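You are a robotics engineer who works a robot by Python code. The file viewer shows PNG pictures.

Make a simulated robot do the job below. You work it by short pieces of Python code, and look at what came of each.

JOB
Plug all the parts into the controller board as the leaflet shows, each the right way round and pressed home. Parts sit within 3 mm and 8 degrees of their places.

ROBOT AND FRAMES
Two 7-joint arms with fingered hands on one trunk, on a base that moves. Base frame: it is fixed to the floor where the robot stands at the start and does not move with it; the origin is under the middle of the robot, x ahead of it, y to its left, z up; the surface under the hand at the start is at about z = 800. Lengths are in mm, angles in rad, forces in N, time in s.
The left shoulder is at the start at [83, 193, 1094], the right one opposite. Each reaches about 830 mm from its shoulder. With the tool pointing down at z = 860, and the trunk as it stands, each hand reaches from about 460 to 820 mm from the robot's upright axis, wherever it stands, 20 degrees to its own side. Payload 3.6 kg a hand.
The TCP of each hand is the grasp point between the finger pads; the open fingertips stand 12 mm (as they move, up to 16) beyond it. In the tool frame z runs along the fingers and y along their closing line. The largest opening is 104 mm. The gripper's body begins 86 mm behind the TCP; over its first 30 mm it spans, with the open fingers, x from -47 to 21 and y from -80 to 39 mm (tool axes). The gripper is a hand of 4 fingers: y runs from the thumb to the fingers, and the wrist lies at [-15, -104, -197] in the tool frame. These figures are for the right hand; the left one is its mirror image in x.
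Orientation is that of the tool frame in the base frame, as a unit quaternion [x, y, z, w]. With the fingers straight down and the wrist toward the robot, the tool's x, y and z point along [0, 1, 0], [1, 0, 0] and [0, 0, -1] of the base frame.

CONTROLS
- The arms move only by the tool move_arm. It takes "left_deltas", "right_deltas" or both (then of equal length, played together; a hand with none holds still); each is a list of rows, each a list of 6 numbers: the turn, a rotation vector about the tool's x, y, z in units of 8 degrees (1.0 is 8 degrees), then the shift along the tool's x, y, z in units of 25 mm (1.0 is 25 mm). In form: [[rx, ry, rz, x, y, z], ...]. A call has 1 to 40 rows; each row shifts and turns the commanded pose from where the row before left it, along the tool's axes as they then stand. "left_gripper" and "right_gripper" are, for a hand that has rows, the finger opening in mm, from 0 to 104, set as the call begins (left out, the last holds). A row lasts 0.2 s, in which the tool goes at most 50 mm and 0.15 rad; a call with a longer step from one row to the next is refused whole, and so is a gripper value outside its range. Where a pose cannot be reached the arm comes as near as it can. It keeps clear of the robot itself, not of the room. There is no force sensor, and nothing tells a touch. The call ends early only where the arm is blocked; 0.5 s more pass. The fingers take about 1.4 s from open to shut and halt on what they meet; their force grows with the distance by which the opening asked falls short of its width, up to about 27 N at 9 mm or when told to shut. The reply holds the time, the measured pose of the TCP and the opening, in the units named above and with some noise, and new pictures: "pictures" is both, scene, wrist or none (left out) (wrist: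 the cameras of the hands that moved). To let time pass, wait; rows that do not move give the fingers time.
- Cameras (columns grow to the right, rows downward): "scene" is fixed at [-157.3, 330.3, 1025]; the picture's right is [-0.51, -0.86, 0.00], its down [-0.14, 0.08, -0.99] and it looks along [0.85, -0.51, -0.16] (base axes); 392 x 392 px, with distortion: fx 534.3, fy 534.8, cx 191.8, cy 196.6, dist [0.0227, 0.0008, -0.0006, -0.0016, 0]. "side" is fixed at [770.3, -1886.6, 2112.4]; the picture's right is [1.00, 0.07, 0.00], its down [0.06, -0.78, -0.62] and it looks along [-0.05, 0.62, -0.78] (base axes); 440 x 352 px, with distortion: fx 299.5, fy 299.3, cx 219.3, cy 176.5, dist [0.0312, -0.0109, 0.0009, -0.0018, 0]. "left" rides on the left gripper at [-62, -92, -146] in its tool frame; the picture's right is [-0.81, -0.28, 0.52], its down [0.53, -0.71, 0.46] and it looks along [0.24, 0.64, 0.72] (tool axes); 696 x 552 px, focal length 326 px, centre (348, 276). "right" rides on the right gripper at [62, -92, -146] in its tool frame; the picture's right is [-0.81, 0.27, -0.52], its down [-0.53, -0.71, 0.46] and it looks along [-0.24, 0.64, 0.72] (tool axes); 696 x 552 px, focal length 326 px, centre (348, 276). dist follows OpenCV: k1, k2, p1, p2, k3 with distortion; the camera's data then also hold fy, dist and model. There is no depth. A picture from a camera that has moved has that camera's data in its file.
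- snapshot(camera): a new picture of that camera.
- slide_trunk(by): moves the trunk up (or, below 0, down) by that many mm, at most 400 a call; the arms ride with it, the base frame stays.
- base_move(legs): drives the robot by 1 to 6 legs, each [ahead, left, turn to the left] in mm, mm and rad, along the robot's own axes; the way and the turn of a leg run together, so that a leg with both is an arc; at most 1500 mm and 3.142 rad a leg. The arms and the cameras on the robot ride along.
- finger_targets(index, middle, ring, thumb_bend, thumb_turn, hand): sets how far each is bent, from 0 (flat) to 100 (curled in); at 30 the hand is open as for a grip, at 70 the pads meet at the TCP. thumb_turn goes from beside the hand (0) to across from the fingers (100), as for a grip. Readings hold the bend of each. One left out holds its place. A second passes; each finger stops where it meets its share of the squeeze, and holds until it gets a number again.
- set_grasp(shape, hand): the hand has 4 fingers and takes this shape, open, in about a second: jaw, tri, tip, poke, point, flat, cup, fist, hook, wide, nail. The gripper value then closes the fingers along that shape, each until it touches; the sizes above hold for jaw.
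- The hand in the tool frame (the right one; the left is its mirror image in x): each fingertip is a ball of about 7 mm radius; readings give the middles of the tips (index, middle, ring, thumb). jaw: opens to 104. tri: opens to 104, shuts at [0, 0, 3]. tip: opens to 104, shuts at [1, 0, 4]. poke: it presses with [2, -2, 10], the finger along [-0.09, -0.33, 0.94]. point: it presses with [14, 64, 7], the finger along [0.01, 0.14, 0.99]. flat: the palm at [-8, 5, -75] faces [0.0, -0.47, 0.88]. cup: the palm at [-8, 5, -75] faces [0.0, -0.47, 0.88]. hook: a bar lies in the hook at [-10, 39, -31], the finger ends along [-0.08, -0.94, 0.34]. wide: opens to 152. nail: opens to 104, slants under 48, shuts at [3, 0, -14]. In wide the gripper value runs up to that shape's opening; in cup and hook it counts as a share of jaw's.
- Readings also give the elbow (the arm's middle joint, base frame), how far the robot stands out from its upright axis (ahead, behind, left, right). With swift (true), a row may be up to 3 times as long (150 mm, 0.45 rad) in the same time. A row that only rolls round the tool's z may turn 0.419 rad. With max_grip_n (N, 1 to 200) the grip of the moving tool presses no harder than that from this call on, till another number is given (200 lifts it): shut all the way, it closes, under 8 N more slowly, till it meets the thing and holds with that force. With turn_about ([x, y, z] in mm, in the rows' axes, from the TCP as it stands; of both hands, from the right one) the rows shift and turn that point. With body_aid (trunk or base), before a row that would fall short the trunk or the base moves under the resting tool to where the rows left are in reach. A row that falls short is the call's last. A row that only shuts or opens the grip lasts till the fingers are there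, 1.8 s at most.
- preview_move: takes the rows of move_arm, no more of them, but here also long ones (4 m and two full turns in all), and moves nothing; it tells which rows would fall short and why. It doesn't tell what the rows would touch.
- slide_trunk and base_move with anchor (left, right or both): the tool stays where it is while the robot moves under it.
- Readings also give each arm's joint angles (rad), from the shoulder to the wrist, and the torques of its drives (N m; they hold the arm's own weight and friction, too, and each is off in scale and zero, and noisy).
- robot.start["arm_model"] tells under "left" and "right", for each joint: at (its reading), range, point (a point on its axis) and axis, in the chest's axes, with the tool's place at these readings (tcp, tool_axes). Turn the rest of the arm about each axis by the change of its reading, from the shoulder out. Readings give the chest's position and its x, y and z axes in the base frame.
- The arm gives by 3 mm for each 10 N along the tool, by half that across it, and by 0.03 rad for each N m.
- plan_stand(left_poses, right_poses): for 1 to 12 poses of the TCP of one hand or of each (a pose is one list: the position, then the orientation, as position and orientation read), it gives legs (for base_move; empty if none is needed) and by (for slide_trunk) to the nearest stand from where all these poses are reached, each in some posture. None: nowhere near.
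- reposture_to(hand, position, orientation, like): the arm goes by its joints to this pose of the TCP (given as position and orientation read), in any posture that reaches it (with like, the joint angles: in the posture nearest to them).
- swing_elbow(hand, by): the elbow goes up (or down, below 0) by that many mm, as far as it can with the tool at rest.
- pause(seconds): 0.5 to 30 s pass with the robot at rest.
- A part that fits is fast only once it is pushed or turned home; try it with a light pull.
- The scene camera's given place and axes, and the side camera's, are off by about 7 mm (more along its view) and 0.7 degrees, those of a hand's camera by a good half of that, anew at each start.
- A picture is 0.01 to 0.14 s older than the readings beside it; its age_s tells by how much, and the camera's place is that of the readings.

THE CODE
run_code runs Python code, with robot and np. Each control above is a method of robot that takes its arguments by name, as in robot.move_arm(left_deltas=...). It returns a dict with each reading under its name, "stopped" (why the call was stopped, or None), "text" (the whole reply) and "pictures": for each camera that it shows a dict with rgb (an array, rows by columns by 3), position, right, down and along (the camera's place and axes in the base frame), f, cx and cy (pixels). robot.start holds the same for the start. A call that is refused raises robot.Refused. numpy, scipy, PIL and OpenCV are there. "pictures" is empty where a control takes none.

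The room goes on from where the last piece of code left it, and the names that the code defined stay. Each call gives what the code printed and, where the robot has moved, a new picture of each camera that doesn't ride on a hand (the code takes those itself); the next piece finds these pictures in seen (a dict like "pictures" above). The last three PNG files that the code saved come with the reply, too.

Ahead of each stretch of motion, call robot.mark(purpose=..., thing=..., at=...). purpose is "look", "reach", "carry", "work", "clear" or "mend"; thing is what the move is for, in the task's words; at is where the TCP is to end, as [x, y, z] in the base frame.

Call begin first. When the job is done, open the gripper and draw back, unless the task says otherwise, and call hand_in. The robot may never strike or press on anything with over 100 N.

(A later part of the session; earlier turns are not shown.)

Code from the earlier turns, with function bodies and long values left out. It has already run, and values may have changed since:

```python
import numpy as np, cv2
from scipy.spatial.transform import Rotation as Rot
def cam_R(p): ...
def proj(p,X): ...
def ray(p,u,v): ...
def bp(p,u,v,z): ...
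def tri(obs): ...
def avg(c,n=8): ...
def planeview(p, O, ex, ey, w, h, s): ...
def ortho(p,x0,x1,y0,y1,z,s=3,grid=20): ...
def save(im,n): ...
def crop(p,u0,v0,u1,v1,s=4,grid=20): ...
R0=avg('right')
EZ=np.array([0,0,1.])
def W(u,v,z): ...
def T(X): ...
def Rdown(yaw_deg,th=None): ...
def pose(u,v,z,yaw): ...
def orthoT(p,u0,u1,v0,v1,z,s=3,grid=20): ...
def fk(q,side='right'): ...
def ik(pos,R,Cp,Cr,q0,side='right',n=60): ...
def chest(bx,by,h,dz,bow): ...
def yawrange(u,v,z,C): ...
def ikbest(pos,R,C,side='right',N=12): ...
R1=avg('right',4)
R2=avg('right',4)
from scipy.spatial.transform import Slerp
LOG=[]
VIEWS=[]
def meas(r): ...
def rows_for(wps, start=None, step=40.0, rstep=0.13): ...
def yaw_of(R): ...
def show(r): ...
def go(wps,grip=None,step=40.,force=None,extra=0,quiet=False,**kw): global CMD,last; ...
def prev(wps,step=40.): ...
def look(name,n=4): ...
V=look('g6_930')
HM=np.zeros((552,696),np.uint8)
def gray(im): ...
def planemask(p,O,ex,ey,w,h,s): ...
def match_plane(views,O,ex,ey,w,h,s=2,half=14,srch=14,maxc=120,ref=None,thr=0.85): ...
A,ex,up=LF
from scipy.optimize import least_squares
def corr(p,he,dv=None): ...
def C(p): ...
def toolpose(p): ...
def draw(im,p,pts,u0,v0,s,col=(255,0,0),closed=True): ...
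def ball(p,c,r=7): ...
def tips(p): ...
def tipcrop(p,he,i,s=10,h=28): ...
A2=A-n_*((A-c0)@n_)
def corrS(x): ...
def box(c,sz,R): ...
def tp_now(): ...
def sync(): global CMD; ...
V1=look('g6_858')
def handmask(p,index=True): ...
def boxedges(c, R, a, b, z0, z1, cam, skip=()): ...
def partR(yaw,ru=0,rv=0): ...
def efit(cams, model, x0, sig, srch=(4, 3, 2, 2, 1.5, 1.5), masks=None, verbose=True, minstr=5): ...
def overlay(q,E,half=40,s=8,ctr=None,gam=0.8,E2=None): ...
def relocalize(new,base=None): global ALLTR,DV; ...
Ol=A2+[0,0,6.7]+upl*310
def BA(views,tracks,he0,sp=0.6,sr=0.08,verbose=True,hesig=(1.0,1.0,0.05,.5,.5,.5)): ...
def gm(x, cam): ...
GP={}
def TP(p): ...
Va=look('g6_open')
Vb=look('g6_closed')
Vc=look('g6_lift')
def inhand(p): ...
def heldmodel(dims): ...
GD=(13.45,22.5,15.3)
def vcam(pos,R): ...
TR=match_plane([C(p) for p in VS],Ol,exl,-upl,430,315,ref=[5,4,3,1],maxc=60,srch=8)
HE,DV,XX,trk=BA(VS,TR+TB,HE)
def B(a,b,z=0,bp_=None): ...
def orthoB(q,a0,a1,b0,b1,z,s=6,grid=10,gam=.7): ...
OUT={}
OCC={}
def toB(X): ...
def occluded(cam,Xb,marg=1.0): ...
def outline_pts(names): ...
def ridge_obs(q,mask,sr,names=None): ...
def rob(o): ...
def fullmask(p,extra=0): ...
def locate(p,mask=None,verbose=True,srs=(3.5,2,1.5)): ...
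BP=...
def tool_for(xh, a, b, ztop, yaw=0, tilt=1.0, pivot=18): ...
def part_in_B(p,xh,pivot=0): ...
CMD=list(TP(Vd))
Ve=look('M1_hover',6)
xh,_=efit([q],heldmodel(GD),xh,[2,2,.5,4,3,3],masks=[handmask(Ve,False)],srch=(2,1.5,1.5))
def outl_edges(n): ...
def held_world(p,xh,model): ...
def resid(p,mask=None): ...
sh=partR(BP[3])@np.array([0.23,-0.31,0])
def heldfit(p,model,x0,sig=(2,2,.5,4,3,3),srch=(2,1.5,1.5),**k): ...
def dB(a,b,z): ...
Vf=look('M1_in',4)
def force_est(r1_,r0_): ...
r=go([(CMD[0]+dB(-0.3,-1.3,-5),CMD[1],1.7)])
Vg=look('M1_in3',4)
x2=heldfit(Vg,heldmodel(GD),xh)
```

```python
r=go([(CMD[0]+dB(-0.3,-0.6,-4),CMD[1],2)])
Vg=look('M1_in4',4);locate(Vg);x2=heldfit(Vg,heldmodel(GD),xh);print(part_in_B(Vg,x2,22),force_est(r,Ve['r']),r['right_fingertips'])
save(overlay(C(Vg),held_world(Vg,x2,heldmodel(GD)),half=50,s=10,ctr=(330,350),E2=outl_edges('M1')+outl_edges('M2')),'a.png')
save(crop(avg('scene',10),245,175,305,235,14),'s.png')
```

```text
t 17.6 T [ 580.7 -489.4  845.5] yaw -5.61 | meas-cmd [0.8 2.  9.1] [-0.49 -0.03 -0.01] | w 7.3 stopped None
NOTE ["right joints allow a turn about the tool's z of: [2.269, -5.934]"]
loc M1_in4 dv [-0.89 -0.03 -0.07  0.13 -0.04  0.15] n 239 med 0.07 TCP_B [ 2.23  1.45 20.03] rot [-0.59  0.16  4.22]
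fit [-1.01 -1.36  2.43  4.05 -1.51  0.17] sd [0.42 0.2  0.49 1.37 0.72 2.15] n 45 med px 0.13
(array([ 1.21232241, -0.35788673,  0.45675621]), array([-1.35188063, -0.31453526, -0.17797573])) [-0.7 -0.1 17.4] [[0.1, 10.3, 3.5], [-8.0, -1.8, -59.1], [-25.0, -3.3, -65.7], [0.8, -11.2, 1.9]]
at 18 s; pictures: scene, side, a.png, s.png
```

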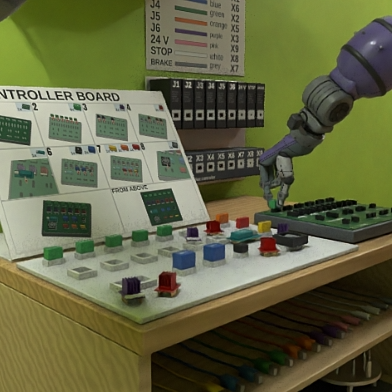

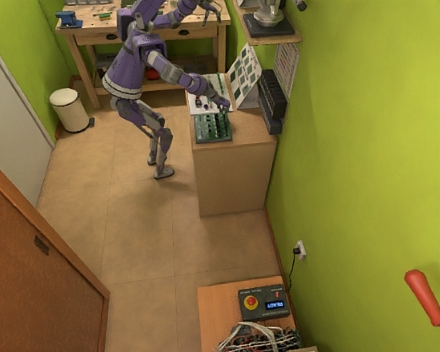

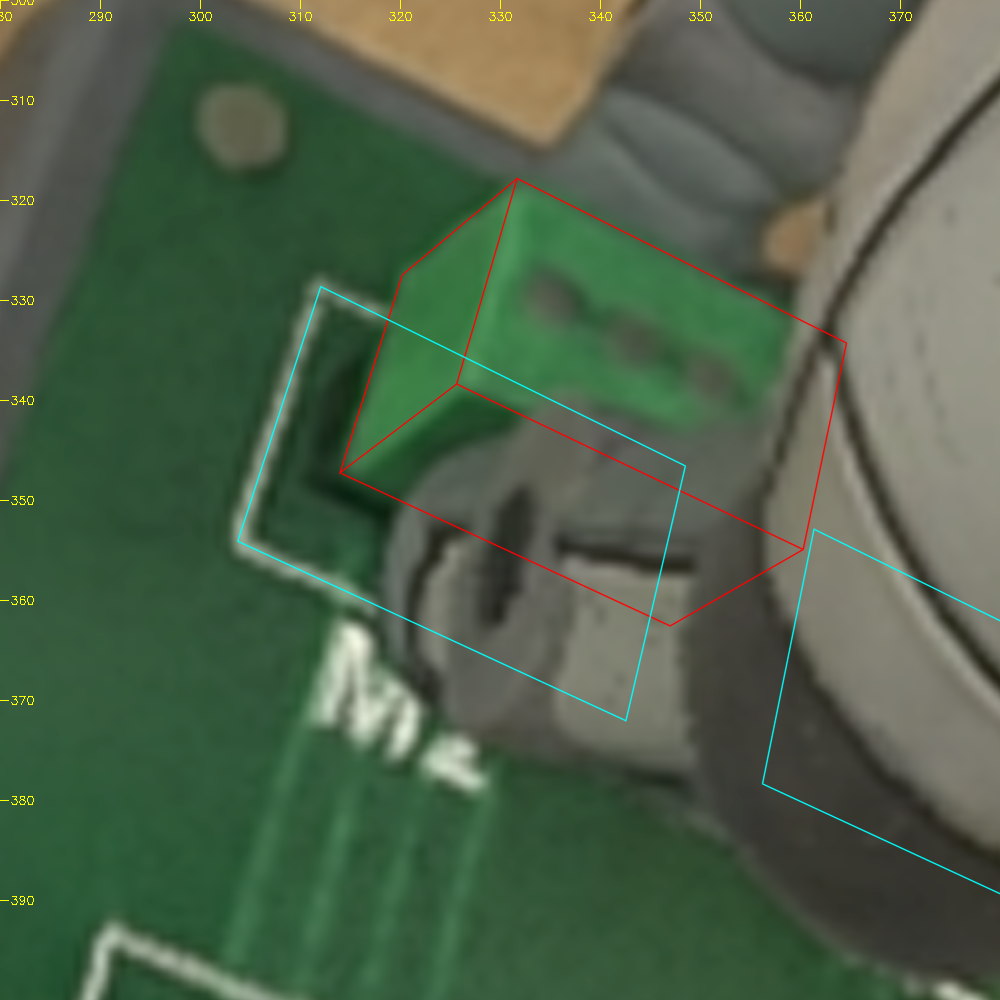

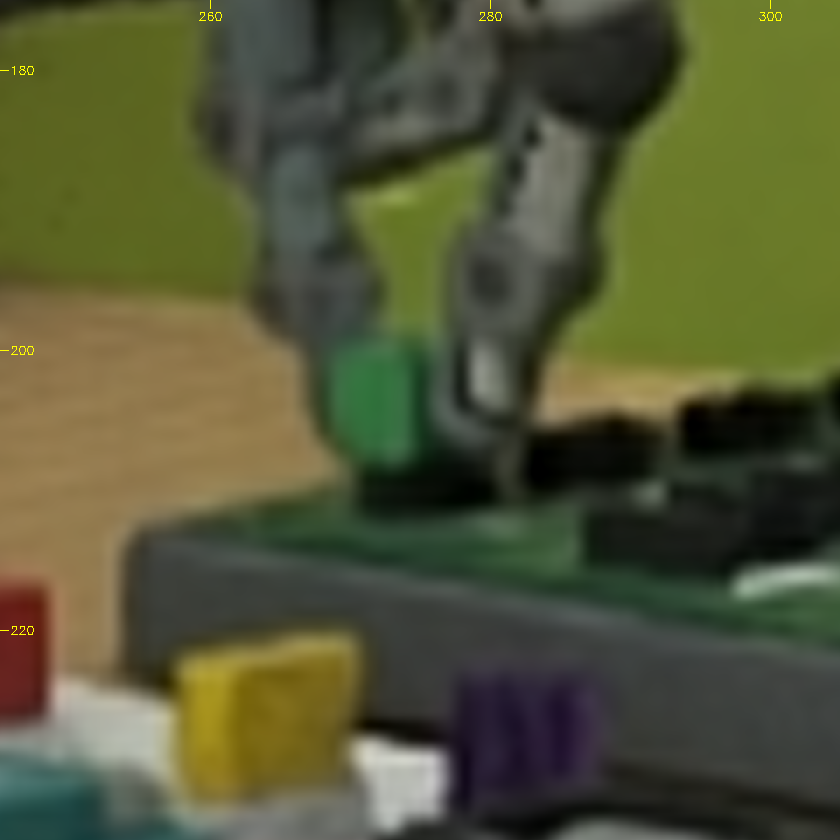

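```python
robot.mark(purpose='work',thing='light pull on green terminal block in M1',at=B(1.8,1,21).tolist())
print(toB(CMD[0]))
pz=toB(CMD[0]);r=go([(B(pz[0]+0.5,pz[1]+1.2,22.2),CMD[1],6)])
Vg=look('M1_pull',4);locate(Vg);x2=heldfit(Vg,heldmodel(GD),xh);print(part_in_B(Vg,x2,22),force_est(r,Ve['r']),toB(CMD[0]))
```

```text
[ 0.78768725 -0.84986559 10.69887597]
t 18.3 T [ 582.4 -490.7  847. ] yaw -5.78 | meas-cmd [ 1.9 -0.5 -0.9] [-0.16 -0.01  0.15] | w 7.1 stopped None
NOTE ["right joints allow a turn about the tool's z of: [2.269, -6.283]"]
loc M1_pull dv [-1.31 -1.28 -0.4   0.12 -0.01  0.1 ] n 280 med 0.06 TCP_B [ 1.86  1.44 21.64] rot [-0.09  0.14  4.31]
fit [-1.51 -0.95  2.39  3.34 -1.29  0.74] sd [0.41 0.2  0.49 1.23 0.71 2.13] n 47 med px 0.09
(array([-0.0020338 ,  0.17652499,  2.03431923]), array([-1.09807132,  0.73050412, -0.9764587 ])) [ 4.7 -0.4 -5.1] [ 1.28768725  0.35013441 22.2       ]
at 18 s; pictures: scene, side
```

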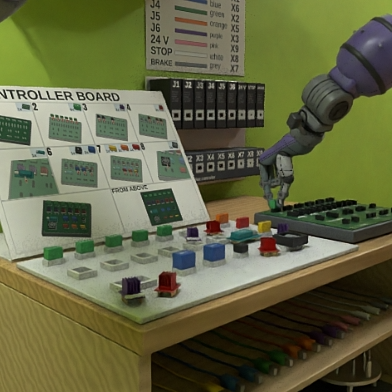

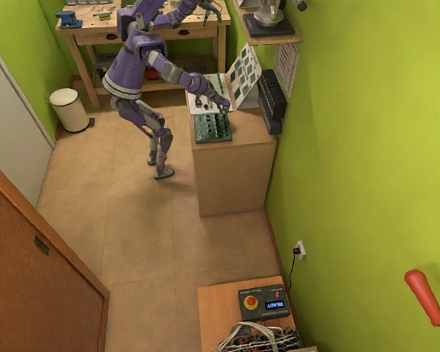

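```python
robot.mark(purpose='clear',thing='green terminal block in M1',at=B(1.8,1,45).tolist())
r=go([],grip=25,extra=1,quiet=True)
Vo=look('M1_open',6);locate(Vo)
def placedmodel(dims):
    a,b,h=dims
    return lambda x,cam: boxedges(B(x[0],x[1],x[2]),partR(BP[3]+x[3],x[4],x[5]),a,b,-h,0,cam)
x,_=efit([C(Vo)],placedmodel(GD),[0,0,23.5,0,0,0],[.3,.3,2,3,3,3],masks=[handmask(Vo,False)],srch=(2,1.5,1.5))
save(overlay(C(Vo),placedmodel(GD)(x,C(Vo)['position']),half=40,s=10,E2=outl_edges('M1')),'a.png')
OCC['G1']=[0,0,13.5,22.5,7,23.8]
def arc(p0,R0_,p1,R1_,zc,n=None,step=42):
    # rise, travel, descend on one smooth curve (cubic bezier with vertical end tangents)
    h0=(zc-p0[2])/0.75;h1=(zc-p1[2])/0.75
    c0=p0+[0,0,h0];c1=p1+[0,0,h1]
    t=np.linspace(0,1,400)[:,None]
    s=t*t*t*(t*(6*t-15)+10)
    xy=p0+(p1-p0)*s
    z=(1-t)**3*p0+3*(1-t)**2*t*c0+3*(1-t)*t*t*c1+t**3*p1
    P=np.c_[xy[:,:2],z[:,2]]
    ang=Rot.from_matrix(R0_.T@R1_).magnitude()
    d=np.r_[0,np.cumsum(np.maximum(np.linalg.norm(np.diff(P,axis=0),axis=1)/step,np.diff(s[:,0])*ang/0.12))]
    L=d[-1];n=int(np.ceil(L))+2
    inc=np.ones(n);inc[0]=inc[-1]=0.3;inc[1]=inc[-2]=0.7;tt=np.cumsum(inc)/inc.sum()*L
    sl=Slerp([0,1],Rot.from_matrix([R0_,R1_]));out=[]
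    for x in tt:
        i=min(399,np.searchsorted(d,x-1e-9));out.append((P[i],sl(min(1,max(0,s[i,0]))).as_matrix(),50))
    out[-1]=(p1,R1_,50);return out
def travel(p1,R1_,zc=885,lift=18,**k):
    p0=CMD[0]+[0,0,lift]
    w=([(p0,CMD[1],18)] if lift else [])+arc(p0,CMD[1],np.asarray(p1,float),R1_,max(zc,p0[2],p1[2]))
    return go(w,**k)
robot.mark(purpose='reach',thing='green terminal block',at=W(606.8,-225,830).tolist())
r=travel(W(606.8,-225.3,856),Rdown(0),zc=880)
Vp=look('g5_hover',4)
q=inhand(Vp);tp,Rt=TP(Vp);print(T(tp))
x,_=efit([q],heldmodel(GD),np.r_[T(Rdown(0)@Rt.T@(W(*GP[5][:3])-tp)),0,0,0],[2,2,.7,3,.5,.5],masks=[handmask(Vp)])
save(overlay(q,heldmodel(GD)(x,q['position']),half=40,s=10),'b.png')
```

```text
NOTE ["right joints allow a turn about the tool's z of: [2.269, -6.283]"]
loc M1_open dv [-1.55  0.57 -0.03  0.06 -0.03  0.1 ] n 282 med 0.07 TCP_B [ 1.11  1.36 23.9 ] rot [-0.1   0.16  4.33]
fit [ 0.13  0.36 23.88  2.15 -0.13 -0.79] sd [0.25 0.18 0.46 0.73 0.83 0.77] n 74 med px 0.15
t 22.5 T [ 607.4 -225.3  855.6] yaw -0.08 | meas-cmd [ 0.6 -0.  -0.4] [-0.11  0.23  0.08] | w 24.2 stopped None
NOTE ["right joints allow a turn about the tool's z of: [0.698, -3.84]"]
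[ 606.79396473 -224.14471475  857.9399202 ]
fit [ -0.87  -1.08 -25.47   0.8   -0.     0.15] sd [0.35 0.23 0.62 0.81 0.46 0.46] n 65 med px 0.14
at 22 s; pictures: scene, side, a.png, b.png
```

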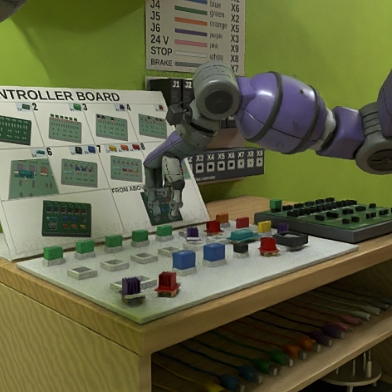

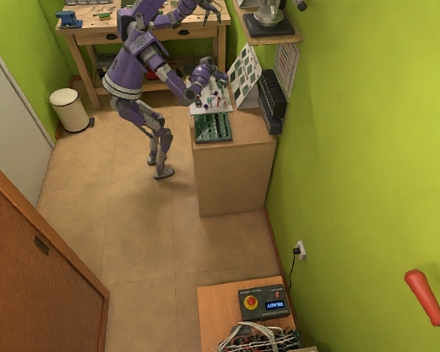

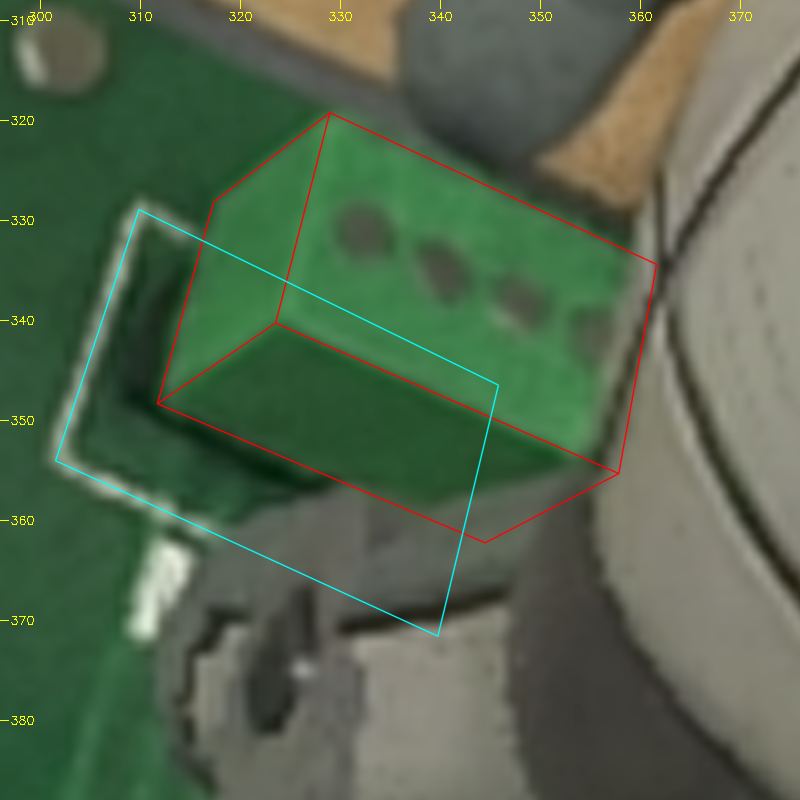

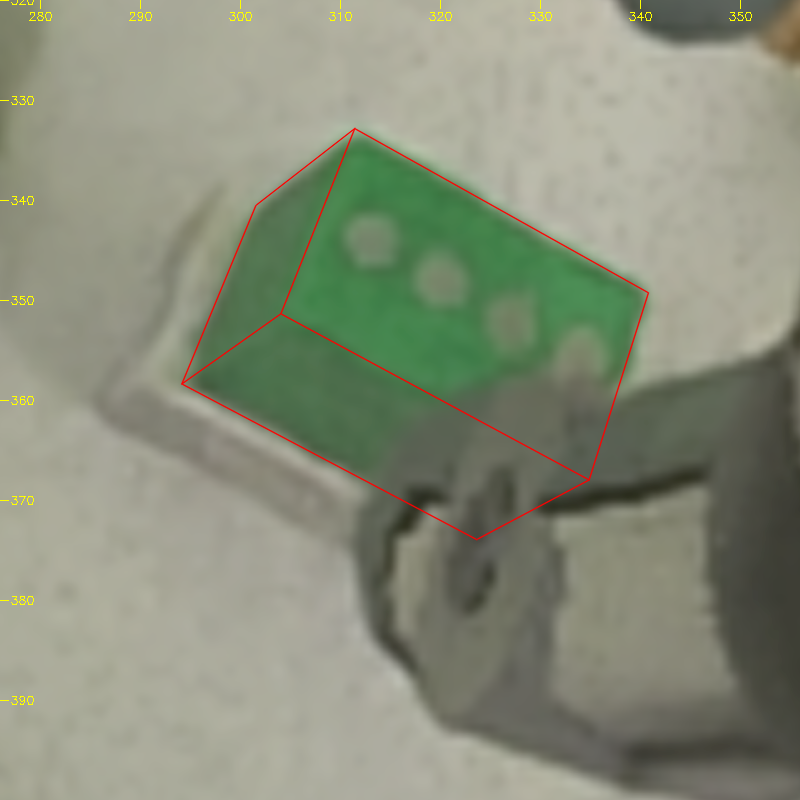

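```python
Xl=XX[:len(TR)];c0=np.median(Xl,0);n_=np.linalg.svd(Xl-c0)[2][2]
for k in range(4):
    d=(Xl-c0)@n_;m=np.abs(d)<max(.3,3*np.median(np.abs(d)));c0=Xl[m].mean(0);n_=np.linalg.svd(Xl[m]-c0)[2][2]
print(np.std(d[m]),m.sum(),len(m))
LC,LN=c0,n_;exl=np.cross(n_,EZ);exl/=np.linalg.norm(exl);exl*=np.sign(exl@ex);upl=np.cross(n_,exl);upl*=np.sign(upl[2])
Ol=Ol-n_*((Ol-c0)@n_)
REFS=[C(p) for p in (R1,R2,V,V1)]
def locate_leaf(p,verbose=True):
    q=corr(p,HE);refs={r_['name']:r_ for r_ in REFS}
    tr=match_plane([q]+REFS,Ol,exl,-upl,430,315,ref=[0],maxc=80,srch=9)
    X=[];uv=[]
    for t in tr:
        P_=[]
        for k,v in t.items():
            if k in refs:
                d=ray(refs[k],*v);P_.append(refs[k]['position']+d*((LC-refs[k]['position'])@LN)/(d@LN))
        X.append(np.median(P_,0));uv.append(t[p['name']])
    if len(X)<8: print('few leaflet points');return TP(p)
    X=np.array(X);uv=np.array(uv);sg=np.array([.9,.9,.9,.08,.08,.08])
    s=least_squares(lambda d:np.r_[rob((proj(corr(p,HE,d),X)-uv).ravel()/0.15)*.7,d/sg],np.zeros(6),x_scale=sg);DV[p['name']]=s.x
    tp,Rt=TP(p)
    if verbose:print('leaf',p['name'],'dv',s.x.round(2),'n',len(X),'med %.2f'%(np.median(np.abs(s.fun[:-6]))/.7*.15),'TCP',T(tp).round(2),'-cmd',T(tp-p['cmd'][0]).round(2))
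    return tp,Rt
for p in (Va,Vb,Vc,Vp):locate_leaf(p)
def worldmodel(dims):
    a,b,h=dims
    return lambda x,cam: boxedges(W(x[0],x[1],x[2]),partR(x[3]),a,b,-h,0,cam)
for i in (6,5,4,3,2,1):
    vs=[R0,R1,R2,V,V1]+([Va,Vp,Vc] if i<6 else [Va])
    x0=[607.2-.4*(6-i),-276.8+51.9*(6-i),832.2,0]
    GP[i],_=efit([C(p) for p in vs],worldmodel(GD),x0,[2,2,2,3],masks=[HM if p['name'][0]=='R' else fullmask(p) if p is Vc else handmask(p) for p in vs],srch=(2,1.5,1.5))
```

```text
72.5286435655285 148 148
few leaflet points
few leaflet points
few leaflet points
few leaflet points
fit [ 607.05 -277.14  832.39    0.04] sd [0.12 0.08 0.24 0.43] n 331 med px 0.15
fit [ 606.6  -225.21  832.64    0.54] sd [0.11 0.06 0.21 0.31] n 479 med px 0.17
fit [ 606.21 -173.35  832.71    0.22] sd [0.11 0.07 0.2  0.3 ] n 596 med px 0.21
fit [ 605.76 -121.56  833.1     0.79] sd [0.12 0.13 0.23 0.26] n 653 med px 0.23
fit [606.29 -67.44 830.94   0.32] sd [0.19 0.23 0.39 0.34] n 290 med px 0.23
fit [605.53 -16.96 832.62   0.07] sd [0.41 1.05 1.2  0.99] n 79 med px 0.19
at 22 s; pictures: none, as the robot has not moved
```

```python
Xl=XX[:len(TR)];c0=np.median(Xl,0);n_=W(-0.868,-0.0055,0.496)
c0=c0+n_*np.median((Xl-c0)@n_)
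for k in range(4):
    d=(Xl-c0)@n_;m=np.abs(d)<max(.3,2.5*np.median(np.abs(d)));c0=Xl[m].mean(0);n_=np.linalg.svd(Xl[m]-c0)[2][2]
print(np.std(d[m]),m.sum(),len(m),T(n_))
LC,LN=c0,n_;exl=np.cross(n_,EZ);exl/=np.linalg.norm(exl);exl*=np.sign(exl@ex);upl=np.cross(n_,exl);upl*=np.sign(upl[2])
Ol=A2+[0,0,6.7]+upl*310;Ol=Ol-n_*((Ol-c0)@n_)
for p in (Va,Vb,Vc,Vp):locate_leaf(p)
for i in (6,5,4,3,2,1):
    vs=[R0,R1,R2,V,V1]+([Va,Vp,Vc] if i<6 else [Va])
    x0=[607.2-.4*(6-i),-276.8+51.9*(6-i),832.2,0]
    GP[i],_=efit([C(p) for p in vs],worldmodel(GD),x0,[2,2,2,3],masks=[HM if p['name'][0]=='R' else fullmask(p) if p is Vc else handmask(p) for p in vs],srch=(2,1.5,1.5))
```

```text
0.12981510617016864 124 148 [ 0.86602175  0.00793586 -0.49994335]
leaf g6_open dv [-0.26 -0.89  0.49 -0.07 -0.02 -0.04] n 39 med 0.06 TCP [ 607.25 -276.7   829.99] -cmd [-0.15  0.5  -0.01]
leaf g6_closed dv [-0.26 -0.97  0.44 -0.06 -0.02 -0.04] n 38 med 0.06 TCP [ 607.84 -276.93  830.05] -cmd [0.44 0.27 0.05]
leaf g6_lift dv [0.61 1.43 0.17 0.07 0.01 0.02] n 51 med 0.04 TCP [ 607.44 -277.96  872.25] -cmd [ 0.04 -0.76  0.25]
leaf g5_hover dv [ 0.93 -0.02 -0.65 -0.07 -0.03  0.04] n 49 med 0.05 TCP [ 607.79 -224.48  857.4 ] -cmd [0.99 0.82 1.4 ]
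fit [ 607.02 -277.2   832.38    0.18] sd [0.12 0.07 0.22 0.4 ] n 360 med px 0.15
fit [ 606.51 -225.28  832.74    0.38] sd [0.1  0.04 0.19 0.24] n 602 med px 0.13
fit [ 606.14 -173.41  832.89    0.33] sd [0.09 0.05 0.17 0.23] n 740 med px 0.16
fit [ 605.75 -121.52  833.14    0.21] sd [0.09 0.09 0.16 0.2 ] n 830 med px 0.18
fit [605.82 -69.2  832.71  -0.12] sd [0.18 0.21 0.37 0.32] n 300 med px 0.19
fit [605.53 -16.96 832.62   0.07] sd [0.41 1.05 1.2  0.99] n 79 med px 0.19
at 22 s; pictures: none, as the robot has not moved
```

```python
def show(r):
    p,R=meas(r)
    print('t',r['time_s'],'T',T(p).round(1),'yaw %.1f'%yaw_of(R),'m-c',T(p-CMD[0]).round(1),'w',r['right_gripper_width'],'elbow',T(r['right_elbow']).round(0),'stopped',r['stopped'])
_go=go
def go(wps,grip=None,step=40.,force=None,extra=0,quiet=False,**kw):
    global CMD,last
    rows,end=rows_for(wps,step=step)
    rows+=[[0.]*6]*extra
    a=dict(right_deltas=rows,**kw)
    if grip is not None:a['right_gripper']=float(grip)
    if force is not None:a['max_grip_n']=force
    r=robot.move_arm(**a); CMD=[end[0].copy(),end[1].copy()]; last=r
    LOG.append((CMD[0].copy(),CMD[1].copy(),{k:v for k,v in r.items() if k!='pictures'}))
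    if not quiet: show(r)
    ex_=[l for l in r['text'].split('\n') if not any(l.startswith(k) for k in ('time_s','left_','right_','trunk travel','robot x','stands out','chest','right joints allow'))]
    if ex_ or r['stopped']:
        print('NOTE',ex_,r['stopped'])
    if r['stopped'] or np.linalg.norm(meas(r)[0]-CMD[0])>16: raise RuntimeError('move fell short')
    return r
def checked(w,**k):
    rows,_=rows_for(w);t=robot.preview_move(right_deltas=rows)['text']
    if not t.startswith('every row is in reach'): print(t);raise RuntimeError('not in reach')
    return go(w,**k)
def travel(p1,R1_,zc=885,lift=18,down=0,**k):
    p0=CMD[0]+[0,0,lift];p1=np.asarray(p1,float);p1u=p1+[0,0,down]
    w=([(p0,CMD[1],18)] if lift else [])+arc(p0,CMD[1],p1u,R1_,max(zc,p0[2],p1u[2]))+([(p1,R1_,12)] if down else [])
    return checked(w,**k)
def grasp_pose(P,off,dyaw):
    # P: u,v,ztop,yaw of the part; off: where the part's top centre is to sit in the hand
    R=Rdown(P[3]+dyaw);return W(*P[:3])-R@Rdown(0).T@W(*off),R
def pinch(name,tg,model,x0,sig=(2,2,.5,4,3,3)):
    global CMD
    CMD=list(TP(VIEWS[-1]))
    d=tg[0]-CMD[0]
    go([(tg[0]-[0,0,d[2]*.55],tg[1],20),(tg[0],tg[1],12)],quiet=True)
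    pa=look(name+'_open',3)
    go([],grip=0,extra=1)
    pb=look(name+'_closed',4)
    return pa,pb
GOFF=(-1.2,0.5,2.6)
tg=grasp_pose(GP[5],GOFF,-3.5)
pa,pb=pinch('g5',tg,None,None)
tp,Rt=locate_leaf(pb)
xh=heldfit(pb,heldmodel(GD),[GOFF[0],GOFF[1],GP[5][2]-T(tp)[2],3.5,0,0],srch=(3,2,1.5))
save(overlay(inhand(pb),heldmodel(GD)(xh,inhand(pb)['position']),half=30,s=10,ctr=(338,338)),'a.png')
robot.mark(purpose='carry',thing='green terminal block to M2',at=B(1.5,-37,31).tolist())
tg=tool_for(xh,0,-37.02,23.7+7+3,tilt=0)
travel(*tg,zc=880,lift=18,down=6)
ph=look('M2_hover',6);locate(ph);xh=heldfit(ph,heldmodel(GD),xh);print(part_in_B(ph,xh,22))
save(overlay(C(ph),held_world(ph,xh,heldmodel(GD)),half=60,s=8,ctr=(310,340),E2=outl_edges('M1')+outl_edges('M2')),'b.png')
x,_=efit([C(Vo),C(ph)],placedmodel(GD),[0,0,23.5,0,0,0],[2,2,2,3,3,3],masks=[handmask(Vo,False),fullmask(ph)],srch=(2,1.5,1.5))
```

```text
t 24.5 T [ 607.9 -226.8  829.7] yaw -2.9 m-c [ 0.2 -0.9 -0.4] w 8.7 elbow [ 351. -479.  972.] stopped None
leaf g5_closed dv [ 0.53 -0.09  0.67  0.05 -0.01  0.04] n 40 med 0.06 TCP [ 608.57 -226.58  829.59] -cmd [ 0.89 -0.73 -0.55]
fit [-1.95  1.35  3.18  4.76 -0.17  2.18] sd [0.37 0.22 0.48 1.1  0.88 1.43] n 58 med px 0.16
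t 27.6 T [ 582.1 -529.9  856.9] yaw -6.2 m-c [ 1.3 -0.8  0.7] w 6.7 elbow [ 287. -606. 1262.] stopped None
loc M2_hover dv [-1.39 -1.34  0.36  0.17 -0.02  0.01] n 340 med 0.08 TCP_B [  2.94 -38.64  31.55] rot [-0.2  -0.2   4.62]
fit [-1.75  1.27  3.24  4.45 -0.31  2.19] sd [0.41 0.18 0.49 1.15 0.89 2.03] n 58 med px 0.17
(array([  0.51190044, -37.35833763,  12.79280046]), array([-0.34177834,  2.02368084, -0.17186895]))
fit [-0.56  0.7  25.05  1.64 -0.25 -0.45] sd [0.32 0.18 0.6  0.46 0.71 0.38] n 185 med px 0.15
at 28 s; pictures: scene, side, a.png, b.png
```

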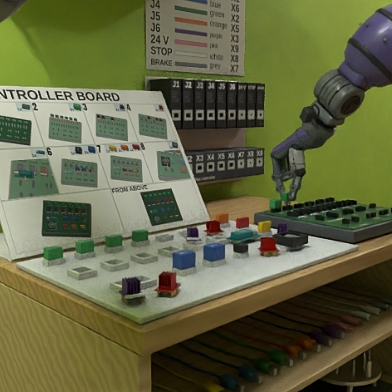

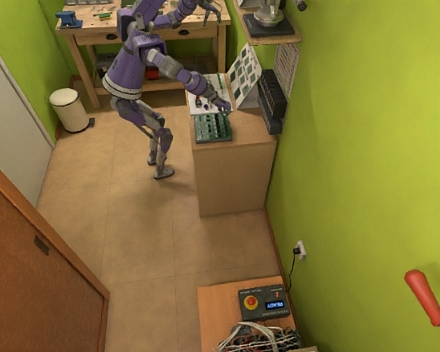

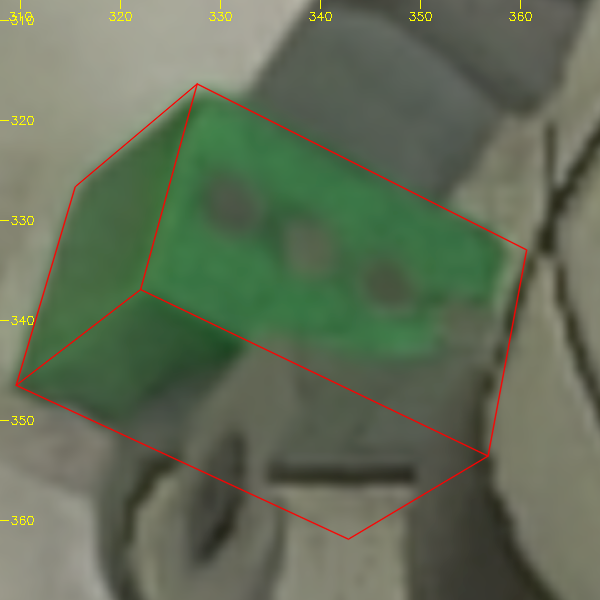

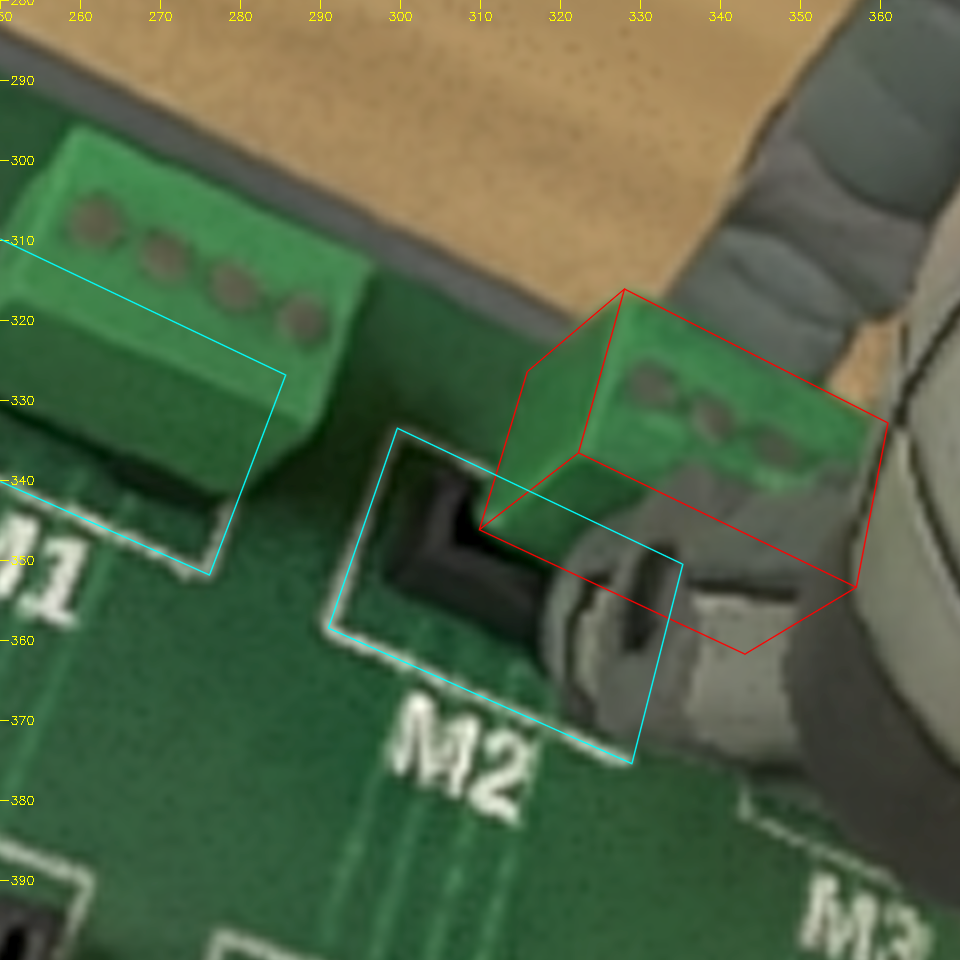

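```python
def state(name,model,xh,pivot,ref,n=3):
    p=look(name,n);locate(p,verbose=False);x2=heldfit(p,model,xh,verbose=False);X,rv=part_in_B(p,x2,pivot)
    print(name,'TCP',toB(TP(p)[0]).round(2),'cmd',toB(CMD[0]).round(2),'tip',X.round(2),'rot',rv.round(1),'inhand',x2.round(1),'F',force_est(p['r'],ref['r']))
    return p,x2
def insert(name,ph,xh,model,a,b,zseat,pivot,stages=(-2.5,-10),yaw=0,tilt=0,pl=7,mark=None):
    global CMD
    CMD=list(TP(ph))
    robot.mark(purpose='work',thing='press %s home'%(mark or name),at=tool_for(xh,a,b,zseat,yaw,tilt,pivot)[0].tolist())
    t0=tool_for(xh,a,b,zseat+pl+1.2,yaw,tilt,pivot);out=[]
    w=[(t0[0],t0[1],3)]
    for s in stages:
        t=tool_for(xh,a,b,zseat+s,yaw,tilt,pivot);w.append((t[0],t[1],2.6))
        go(w,quiet=True);w=[]
        out.append(state('%s_%g'%(name,s),model,xh,pivot,ph))
    return out
o=insert('M2',ph,xh,heldmodel(GD),0,-37.02,23.7,20,stages=(-2.5,),mark='green terminal block into M2')
```

```text
M2_-2.5 TCP [  2.43 -38.23  22.36] cmd [  2.42 -38.37  17.95] tip [  0.66 -36.8    5.58] rot [-0.5  0.3  0.2] inhand [-1.8  1.5  3.2  4.8 -0.6  0.4] F [-2.4 -0.1  9.3]
at 29 s; pictures: scene, side
```

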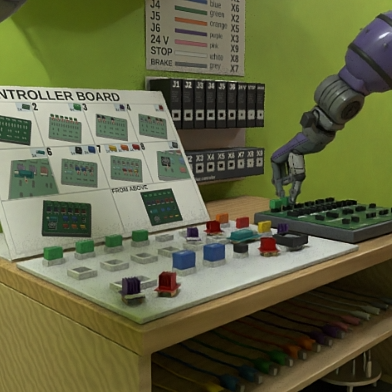

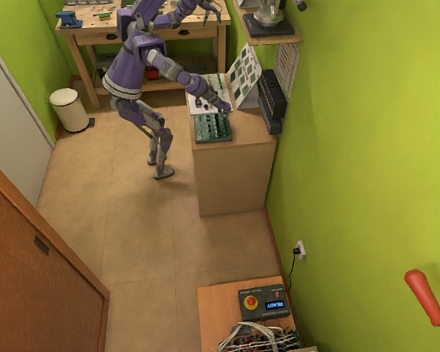

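```python
t=tool_for(xh,0,-37.02,23.7-11.5,0,0,20);go([(t[0],t[1],2.6)],quiet=True)
pp,x2=state('M2_home',heldmodel(GD),xh,20,ph)
save(overlay(C(pp),held_world(pp,x2,heldmodel(GD)),half=60,s=8,ctr=(310,340),E2=outl_edges('M1')+outl_edges('M2')),'b.png')
save(crop(avg('scene',10),250,180,310,230,16),'s.png')
```

```text
M2_home TCP [  2.61 -38.08  19.62] cmd [  2.42 -38.37   8.95] tip [  0.82 -37.24   2.88] rot [-0.6  0.9  0.5] inhand [-1.5  1.   3.3  5.  -0.7  1.3] F [-3.8 -0.5 20.4]
at 30 s; pictures: scene, side, b.png, s.png
```

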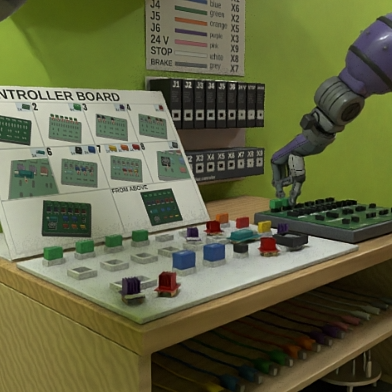

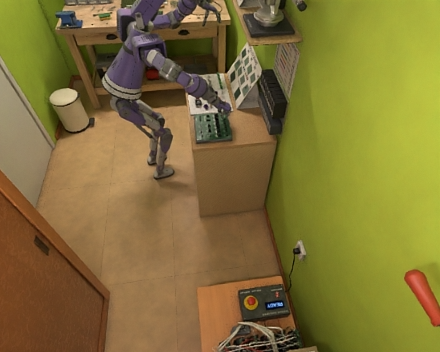

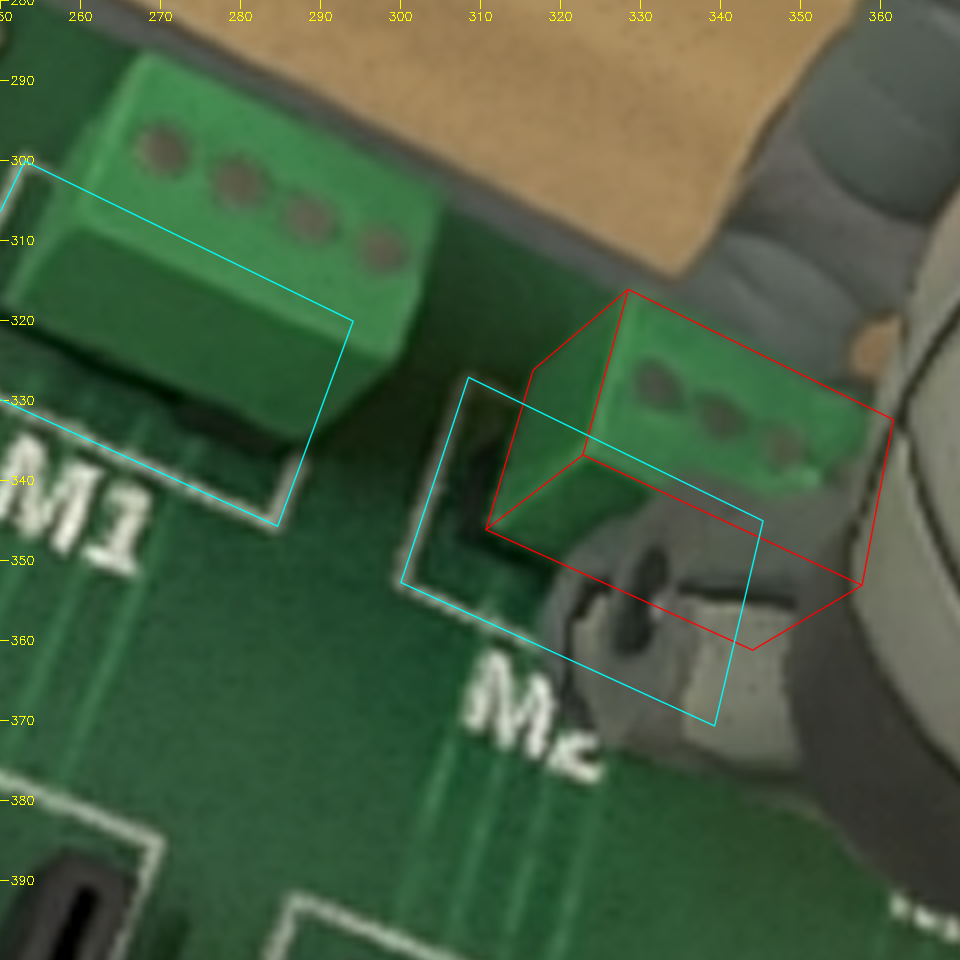

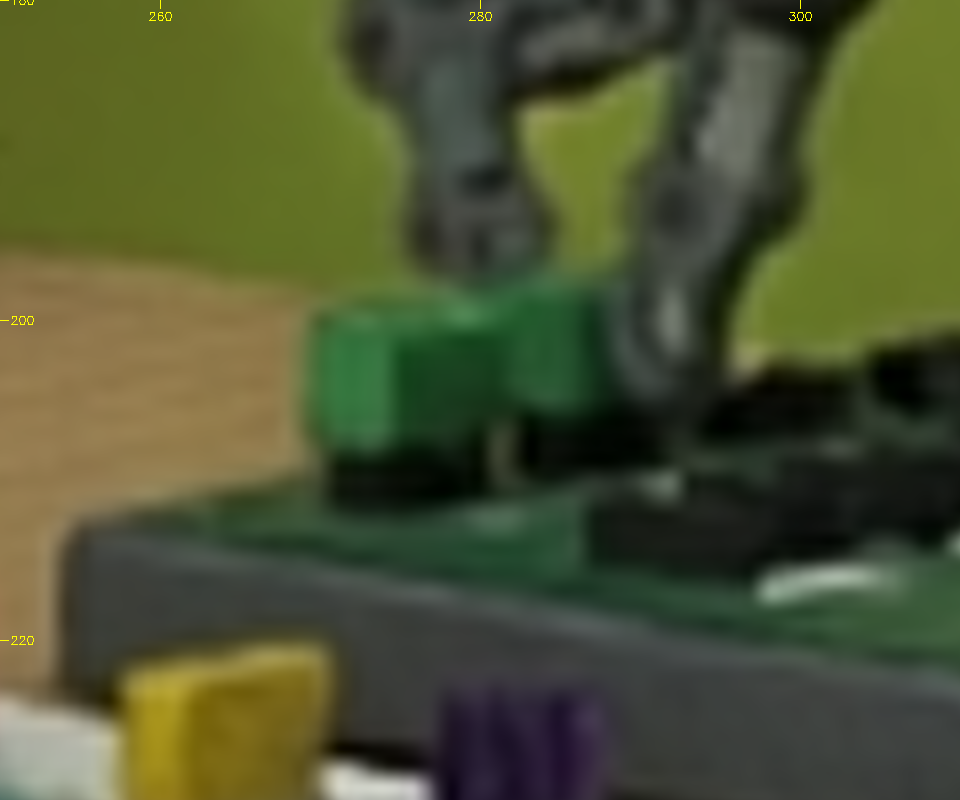

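```python
def pull(name,ph,xh,model,a,b,zseat,pivot,up=1.2,yaw=0,tilt=0,thing=''):
    t=tool_for(xh,a,b,zseat+up,yaw,tilt,pivot)
    robot.mark(purpose='work',thing='light pull on '+thing,at=t[0].tolist())
    go([(t[0],t[1],7)],quiet=True)
    return state(name+'_pull',model,xh,pivot,ph)
def release(name,pmodel,x0,grip,thing,sig=(.3,.3,2,3,3,3)):
    robot.mark(purpose='clear',thing=thing,at=(CMD[0]+[0,0,20]).tolist())
    go([],grip=grip,extra=1,quiet=True)
    p=look(name+'_rel',5);locate(p,verbose=False)
    x,_=efit([C(p)],pmodel,x0,sig,masks=[handmask(p,False)],srch=(2,1.5,1.5))
    return p,x,overlay(C(p),pmodel(x,C(p)['position']),half=40,s=7)
pull('M2',ph,xh,heldmodel(GD),0,-37.02,23.9,20,thing='green terminal block in M2')
PL={}
p,x,im1=release('M2',placedmodel(GD),[0,-37.02,24,0,0,0],25,'green terminal block in M2');PL['M1']=Vo;PL['M2']=p
OCC['G2']=[0,-37,13.5,22.5,7,24]
GOFF=(-1.2,0.3,2.8)
def green_fetch(i,k,grip=None):
    # terminal i of the tray to socket Mk, up to the hover over the socket
    b=OUT['M%d'%k][1]
    tg=grasp_pose(GP[i],GOFF,-4)
    robot.mark(purpose='reach',thing='green terminal block',at=tg[0].tolist())
    travel(tg[0]+[0,0,26],tg[1],zc=880)
    p=look('g%d_hover'%i,4);locate_leaf(p)
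    x,_=efit([C(p)],worldmodel(GD),GP[i],[1.5,1.5,.3,3],masks=[handmask(p)],srch=(3,2,1.5))
    assert np.abs(x-GP[i])[:3].max()<2.5
    GP[i]=x;tg=grasp_pose(x,GOFF,-4)
    pa,pb=pinch('g%d'%i,tg,None,None)
    tp,Rt=locate_leaf(pb)
    xh=heldfit(pb,heldmodel(GD),[GOFF[0],GOFF[1],x[2]-T(tp)[2],4,0,0],srch=(3,2,1.5))
    assert 5<last['right_gripper_width']<11
    robot.mark(purpose='carry',thing='green terminal block to M%d'%k,at=B(1.5,b,31).tolist())
    tg=tool_for(xh,0,b,24+8+2.5,tilt=0)
    travel(*tg,zc=880,lift=18,down=6)
    ph=look('M%d_hover'%k,6);locate(ph);xh=heldfit(ph,heldmodel(GD),xh);print(part_in_B(ph,xh,22))
    return ph,xh,overlay(C(ph),held_world(ph,xh,heldmodel(GD)),half=40,s=7,ctr=(325,345),E2=outl_edges('M%d'%k))
ph,xh,im2=green_fetch(4,3)
save(np.hstack([im1,im2]),'a.png')
```

```text
M2_pull TCP [  2.42 -38.08  21.08] cmd [  2.42 -38.37  21.85] tip [ -0.16 -36.76   4.31] rot [-0.1  1.   0.2] inhand [-2.3  1.2  3.2  4.8 -0.3  1. ] F [ 0.6 -0.1 -1.5]
fit [  0.07 -36.81  24.06   0.37  -0.06  -0.03] sd [0.24 0.17 0.45 0.68 0.58 0.72] n 80 med px 0.11
t 35.5 T [ 606.5 -173.5  854.6] yaw -3.9 m-c [-0.8  0.3 -1.5] w 25.7 elbow [ 377. -429.  969.] stopped None
leaf g4_hover dv [-0.63 -0.69  0.85  0.04 -0.05 -0.04] n 49 med 0.05 TCP [ 608.13 -173.27  855.27] -cmd [ 0.81  0.52 -0.82]
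fit [ 606.24 -173.41  832.87    1.23] sd [0.17 0.15 0.29 0.78] n 59 med px 0.10
t 38.1 T [ 608.3 -174.4  831. ] yaw -2.9 m-c [ 0.8 -0.6  0.9] w 7.1 elbow [ 370. -431.  961.] stopped None
leaf g4_closed dv [ 0.46  1.14  0.07  0.01 -0.    0.06] n 41 med 0.07 TCP [ 607.88 -174.34  830.39] -cmd [ 0.46 -0.57  0.32]
fit [-0.88  1.03  2.51  4.17  0.23  0.56] sd [0.41 0.27 0.49 1.27 1.21 2.02] n 46 med px 0.10
t 41.6 T [ 580.8 -565.8  858.5] yaw -5.1 m-c [ 2.4 -0.1  0.8] w 6.5 elbow [ 286. -611. 1269.] stopped None
loc M3_hover dv [-1.06  0.02 -1.85  0.2  -0.07  0.19] n 357 med 0.10 TCP_B [  1.53 -75.5   33.25] rot [-0.08  0.09  3.75]
fit [-1.17  1.06  2.55  4.23  0.12  0.16] sd [0.4  0.19 0.49 1.13 1.06 1.75] n 55 med px 0.15
(array([  0.40450823, -74.28345744,  13.7977022 ]), array([0.21305012, 0.07137036, 0.47800284]))
at 42 s; pictures: scene, side, a.png
```

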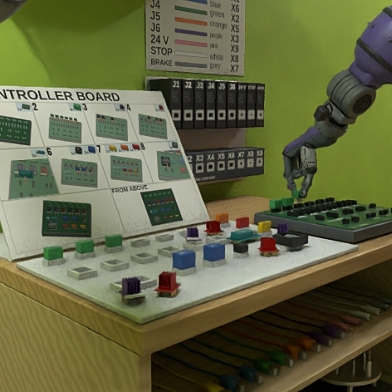

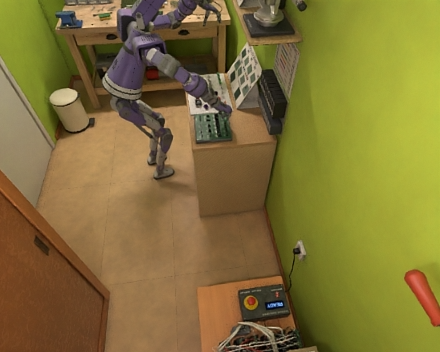

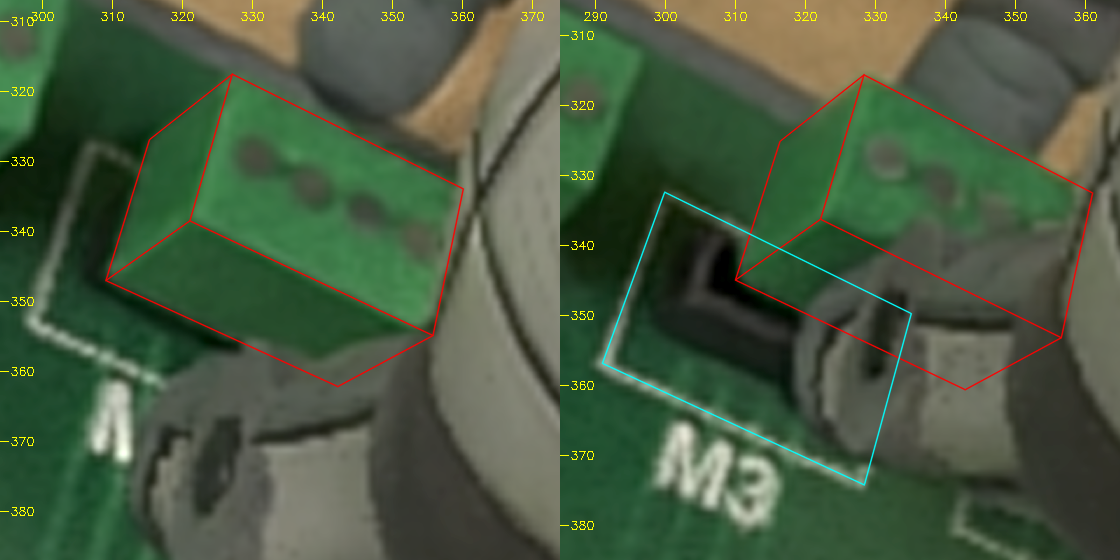

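```python
def green_set(k,ph,xh):
    b=OUT['M%d'%k][1];n='M%d'%k;mdl=heldmodel(GD)
    (p,x2),=insert(n,ph,xh,mdl,0,b,24,20,stages=(-2.5,),pl=8,mark='green terminal block into '+n)
    X,rv=part_in_B(p,x2,0)
    assert X[2]<28 and np.abs(rv).max()<5 and np.abs(x2[:2]-xh[:2]).max()<1.3,'not entering'
    t=tool_for(xh,0,b,24-11.5,0,0,20);go([(t[0],t[1],2.6)],quiet=True)
    p,x2=state(n+'_home',mdl,xh,20,ph)
    assert part_in_B(p,x2,0)[0][2]<24.2
    p,x2=pull(n,ph,xh,mdl,0,b,24,20,up=1.6,thing='green terminal block in '+n)
    assert part_in_B(p,x2,0)[0][2]<25.2
    p,x,im=release(n,placedmodel(GD),[0,b,24,0,0,0],25,'green terminal block in '+n);PL[n]=p
    OCC['G%d'%k]=[0,b,13.5,22.5,7,24]
    assert x[2]<24.9
    return im
im1=green_set(3,ph,xh)
ph,xh,im2=green_fetch(3,4)
save(np.hstack([im1,im2]),'a.png')
```

```text
M3_-2.5 TCP [  1.15 -75.18  22.89] cmd [  1.14 -75.24  18.95] tip [  0.38 -73.99   5.52] rot [ 0.1 -0.1  0. ] inhand [-0.9  1.1  2.6  4.2  0.   0.1] F [-1.2  0.8  9.9]
M3_home TCP [  1.24 -74.82  20.15] cmd [  1.14 -75.24   9.95] tip [  0.76 -74.26   2.8 ] rot [-0.5  0.6  0.3] inhand [-0.3  0.7  2.7  4.4 -0.5  1.1] F [-5.   0.6 23.5]
M3_pull TCP [  0.89 -74.79  21.9 ] cmd [  1.14 -75.24  23.05] tip [ -0.22 -73.78   4.52] rot [-0.3  0.8  0. ] inhand [-0.9  1.   2.6  4.3 -0.4  0.8] F [ 1.4  0.4 -1.7]
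fit [  0.08 -73.86  24.15  -0.52  -0.4   -0.25] sd [0.24 0.17 0.44 0.7  0.66 0.62] n 83 med px 0.10
t 50.0 T [ 609.6 -122.1  856.2] yaw -4.1 m-c [ 2.6 -0.2 -0.1] w 24.4 elbow [ 394. -384.  963.] stopped None
leaf g3_hover dv [ 0.06 -0.22  0.27  0.02  0.05 -0.03] n 47 med 0.06 TCP [ 610.27 -122.56  855.76] -cmd [ 3.34 -0.66 -0.58]
fit [ 605.77 -121.62  833.13   -0.07] sd [0.17 0.16 0.29 0.78] n 69 med px 0.11
t 52.1 T [ 607.6 -120.5  829.1] yaw -4.0 m-c [ 0.7  1.5 -1.2] w 8.2 elbow [ 386. -384.  958.] stopped None
leaf g3_closed dv [-0.   -0.57  0.41  0.04  0.01  0.01] n 45 med 0.05 TCP [ 607.1  -122.07  829.98] -cmd [ 0.15 -0.07 -0.35]
fit [-1.93  0.39  3.14  9.33  1.76  0.19] sd [0.39 0.22 0.49 0.85 1.03 1.66] n 53 med px 0.14
t 55.8 T [ 578.9 -603.9  856.6] yaw -10.5 m-c [ 0.5 -1.  -0.5] w 5.6 elbow [ 282. -607. 1275.] stopped None
loc M4_hover dv [-0.94 -0.36 -1.45  0.22 -0.04  0.11] n 339 med 0.13 TCP_B [   0.52 -113.22   30.52] rot [-0.15  0.35  9.13]
fit [-2.01  0.46  3.13  7.92  0.68 -0.39] sd [0.42 0.2  0.49 1.36 0.99 2.44] n 46 med px 0.13
(array([  -1.14167453, -112.10325511,   11.65108519]), array([ 0.95421158, -0.66064108, -1.21244952]))
at 56 s; pictures: scene, side, a.png
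```

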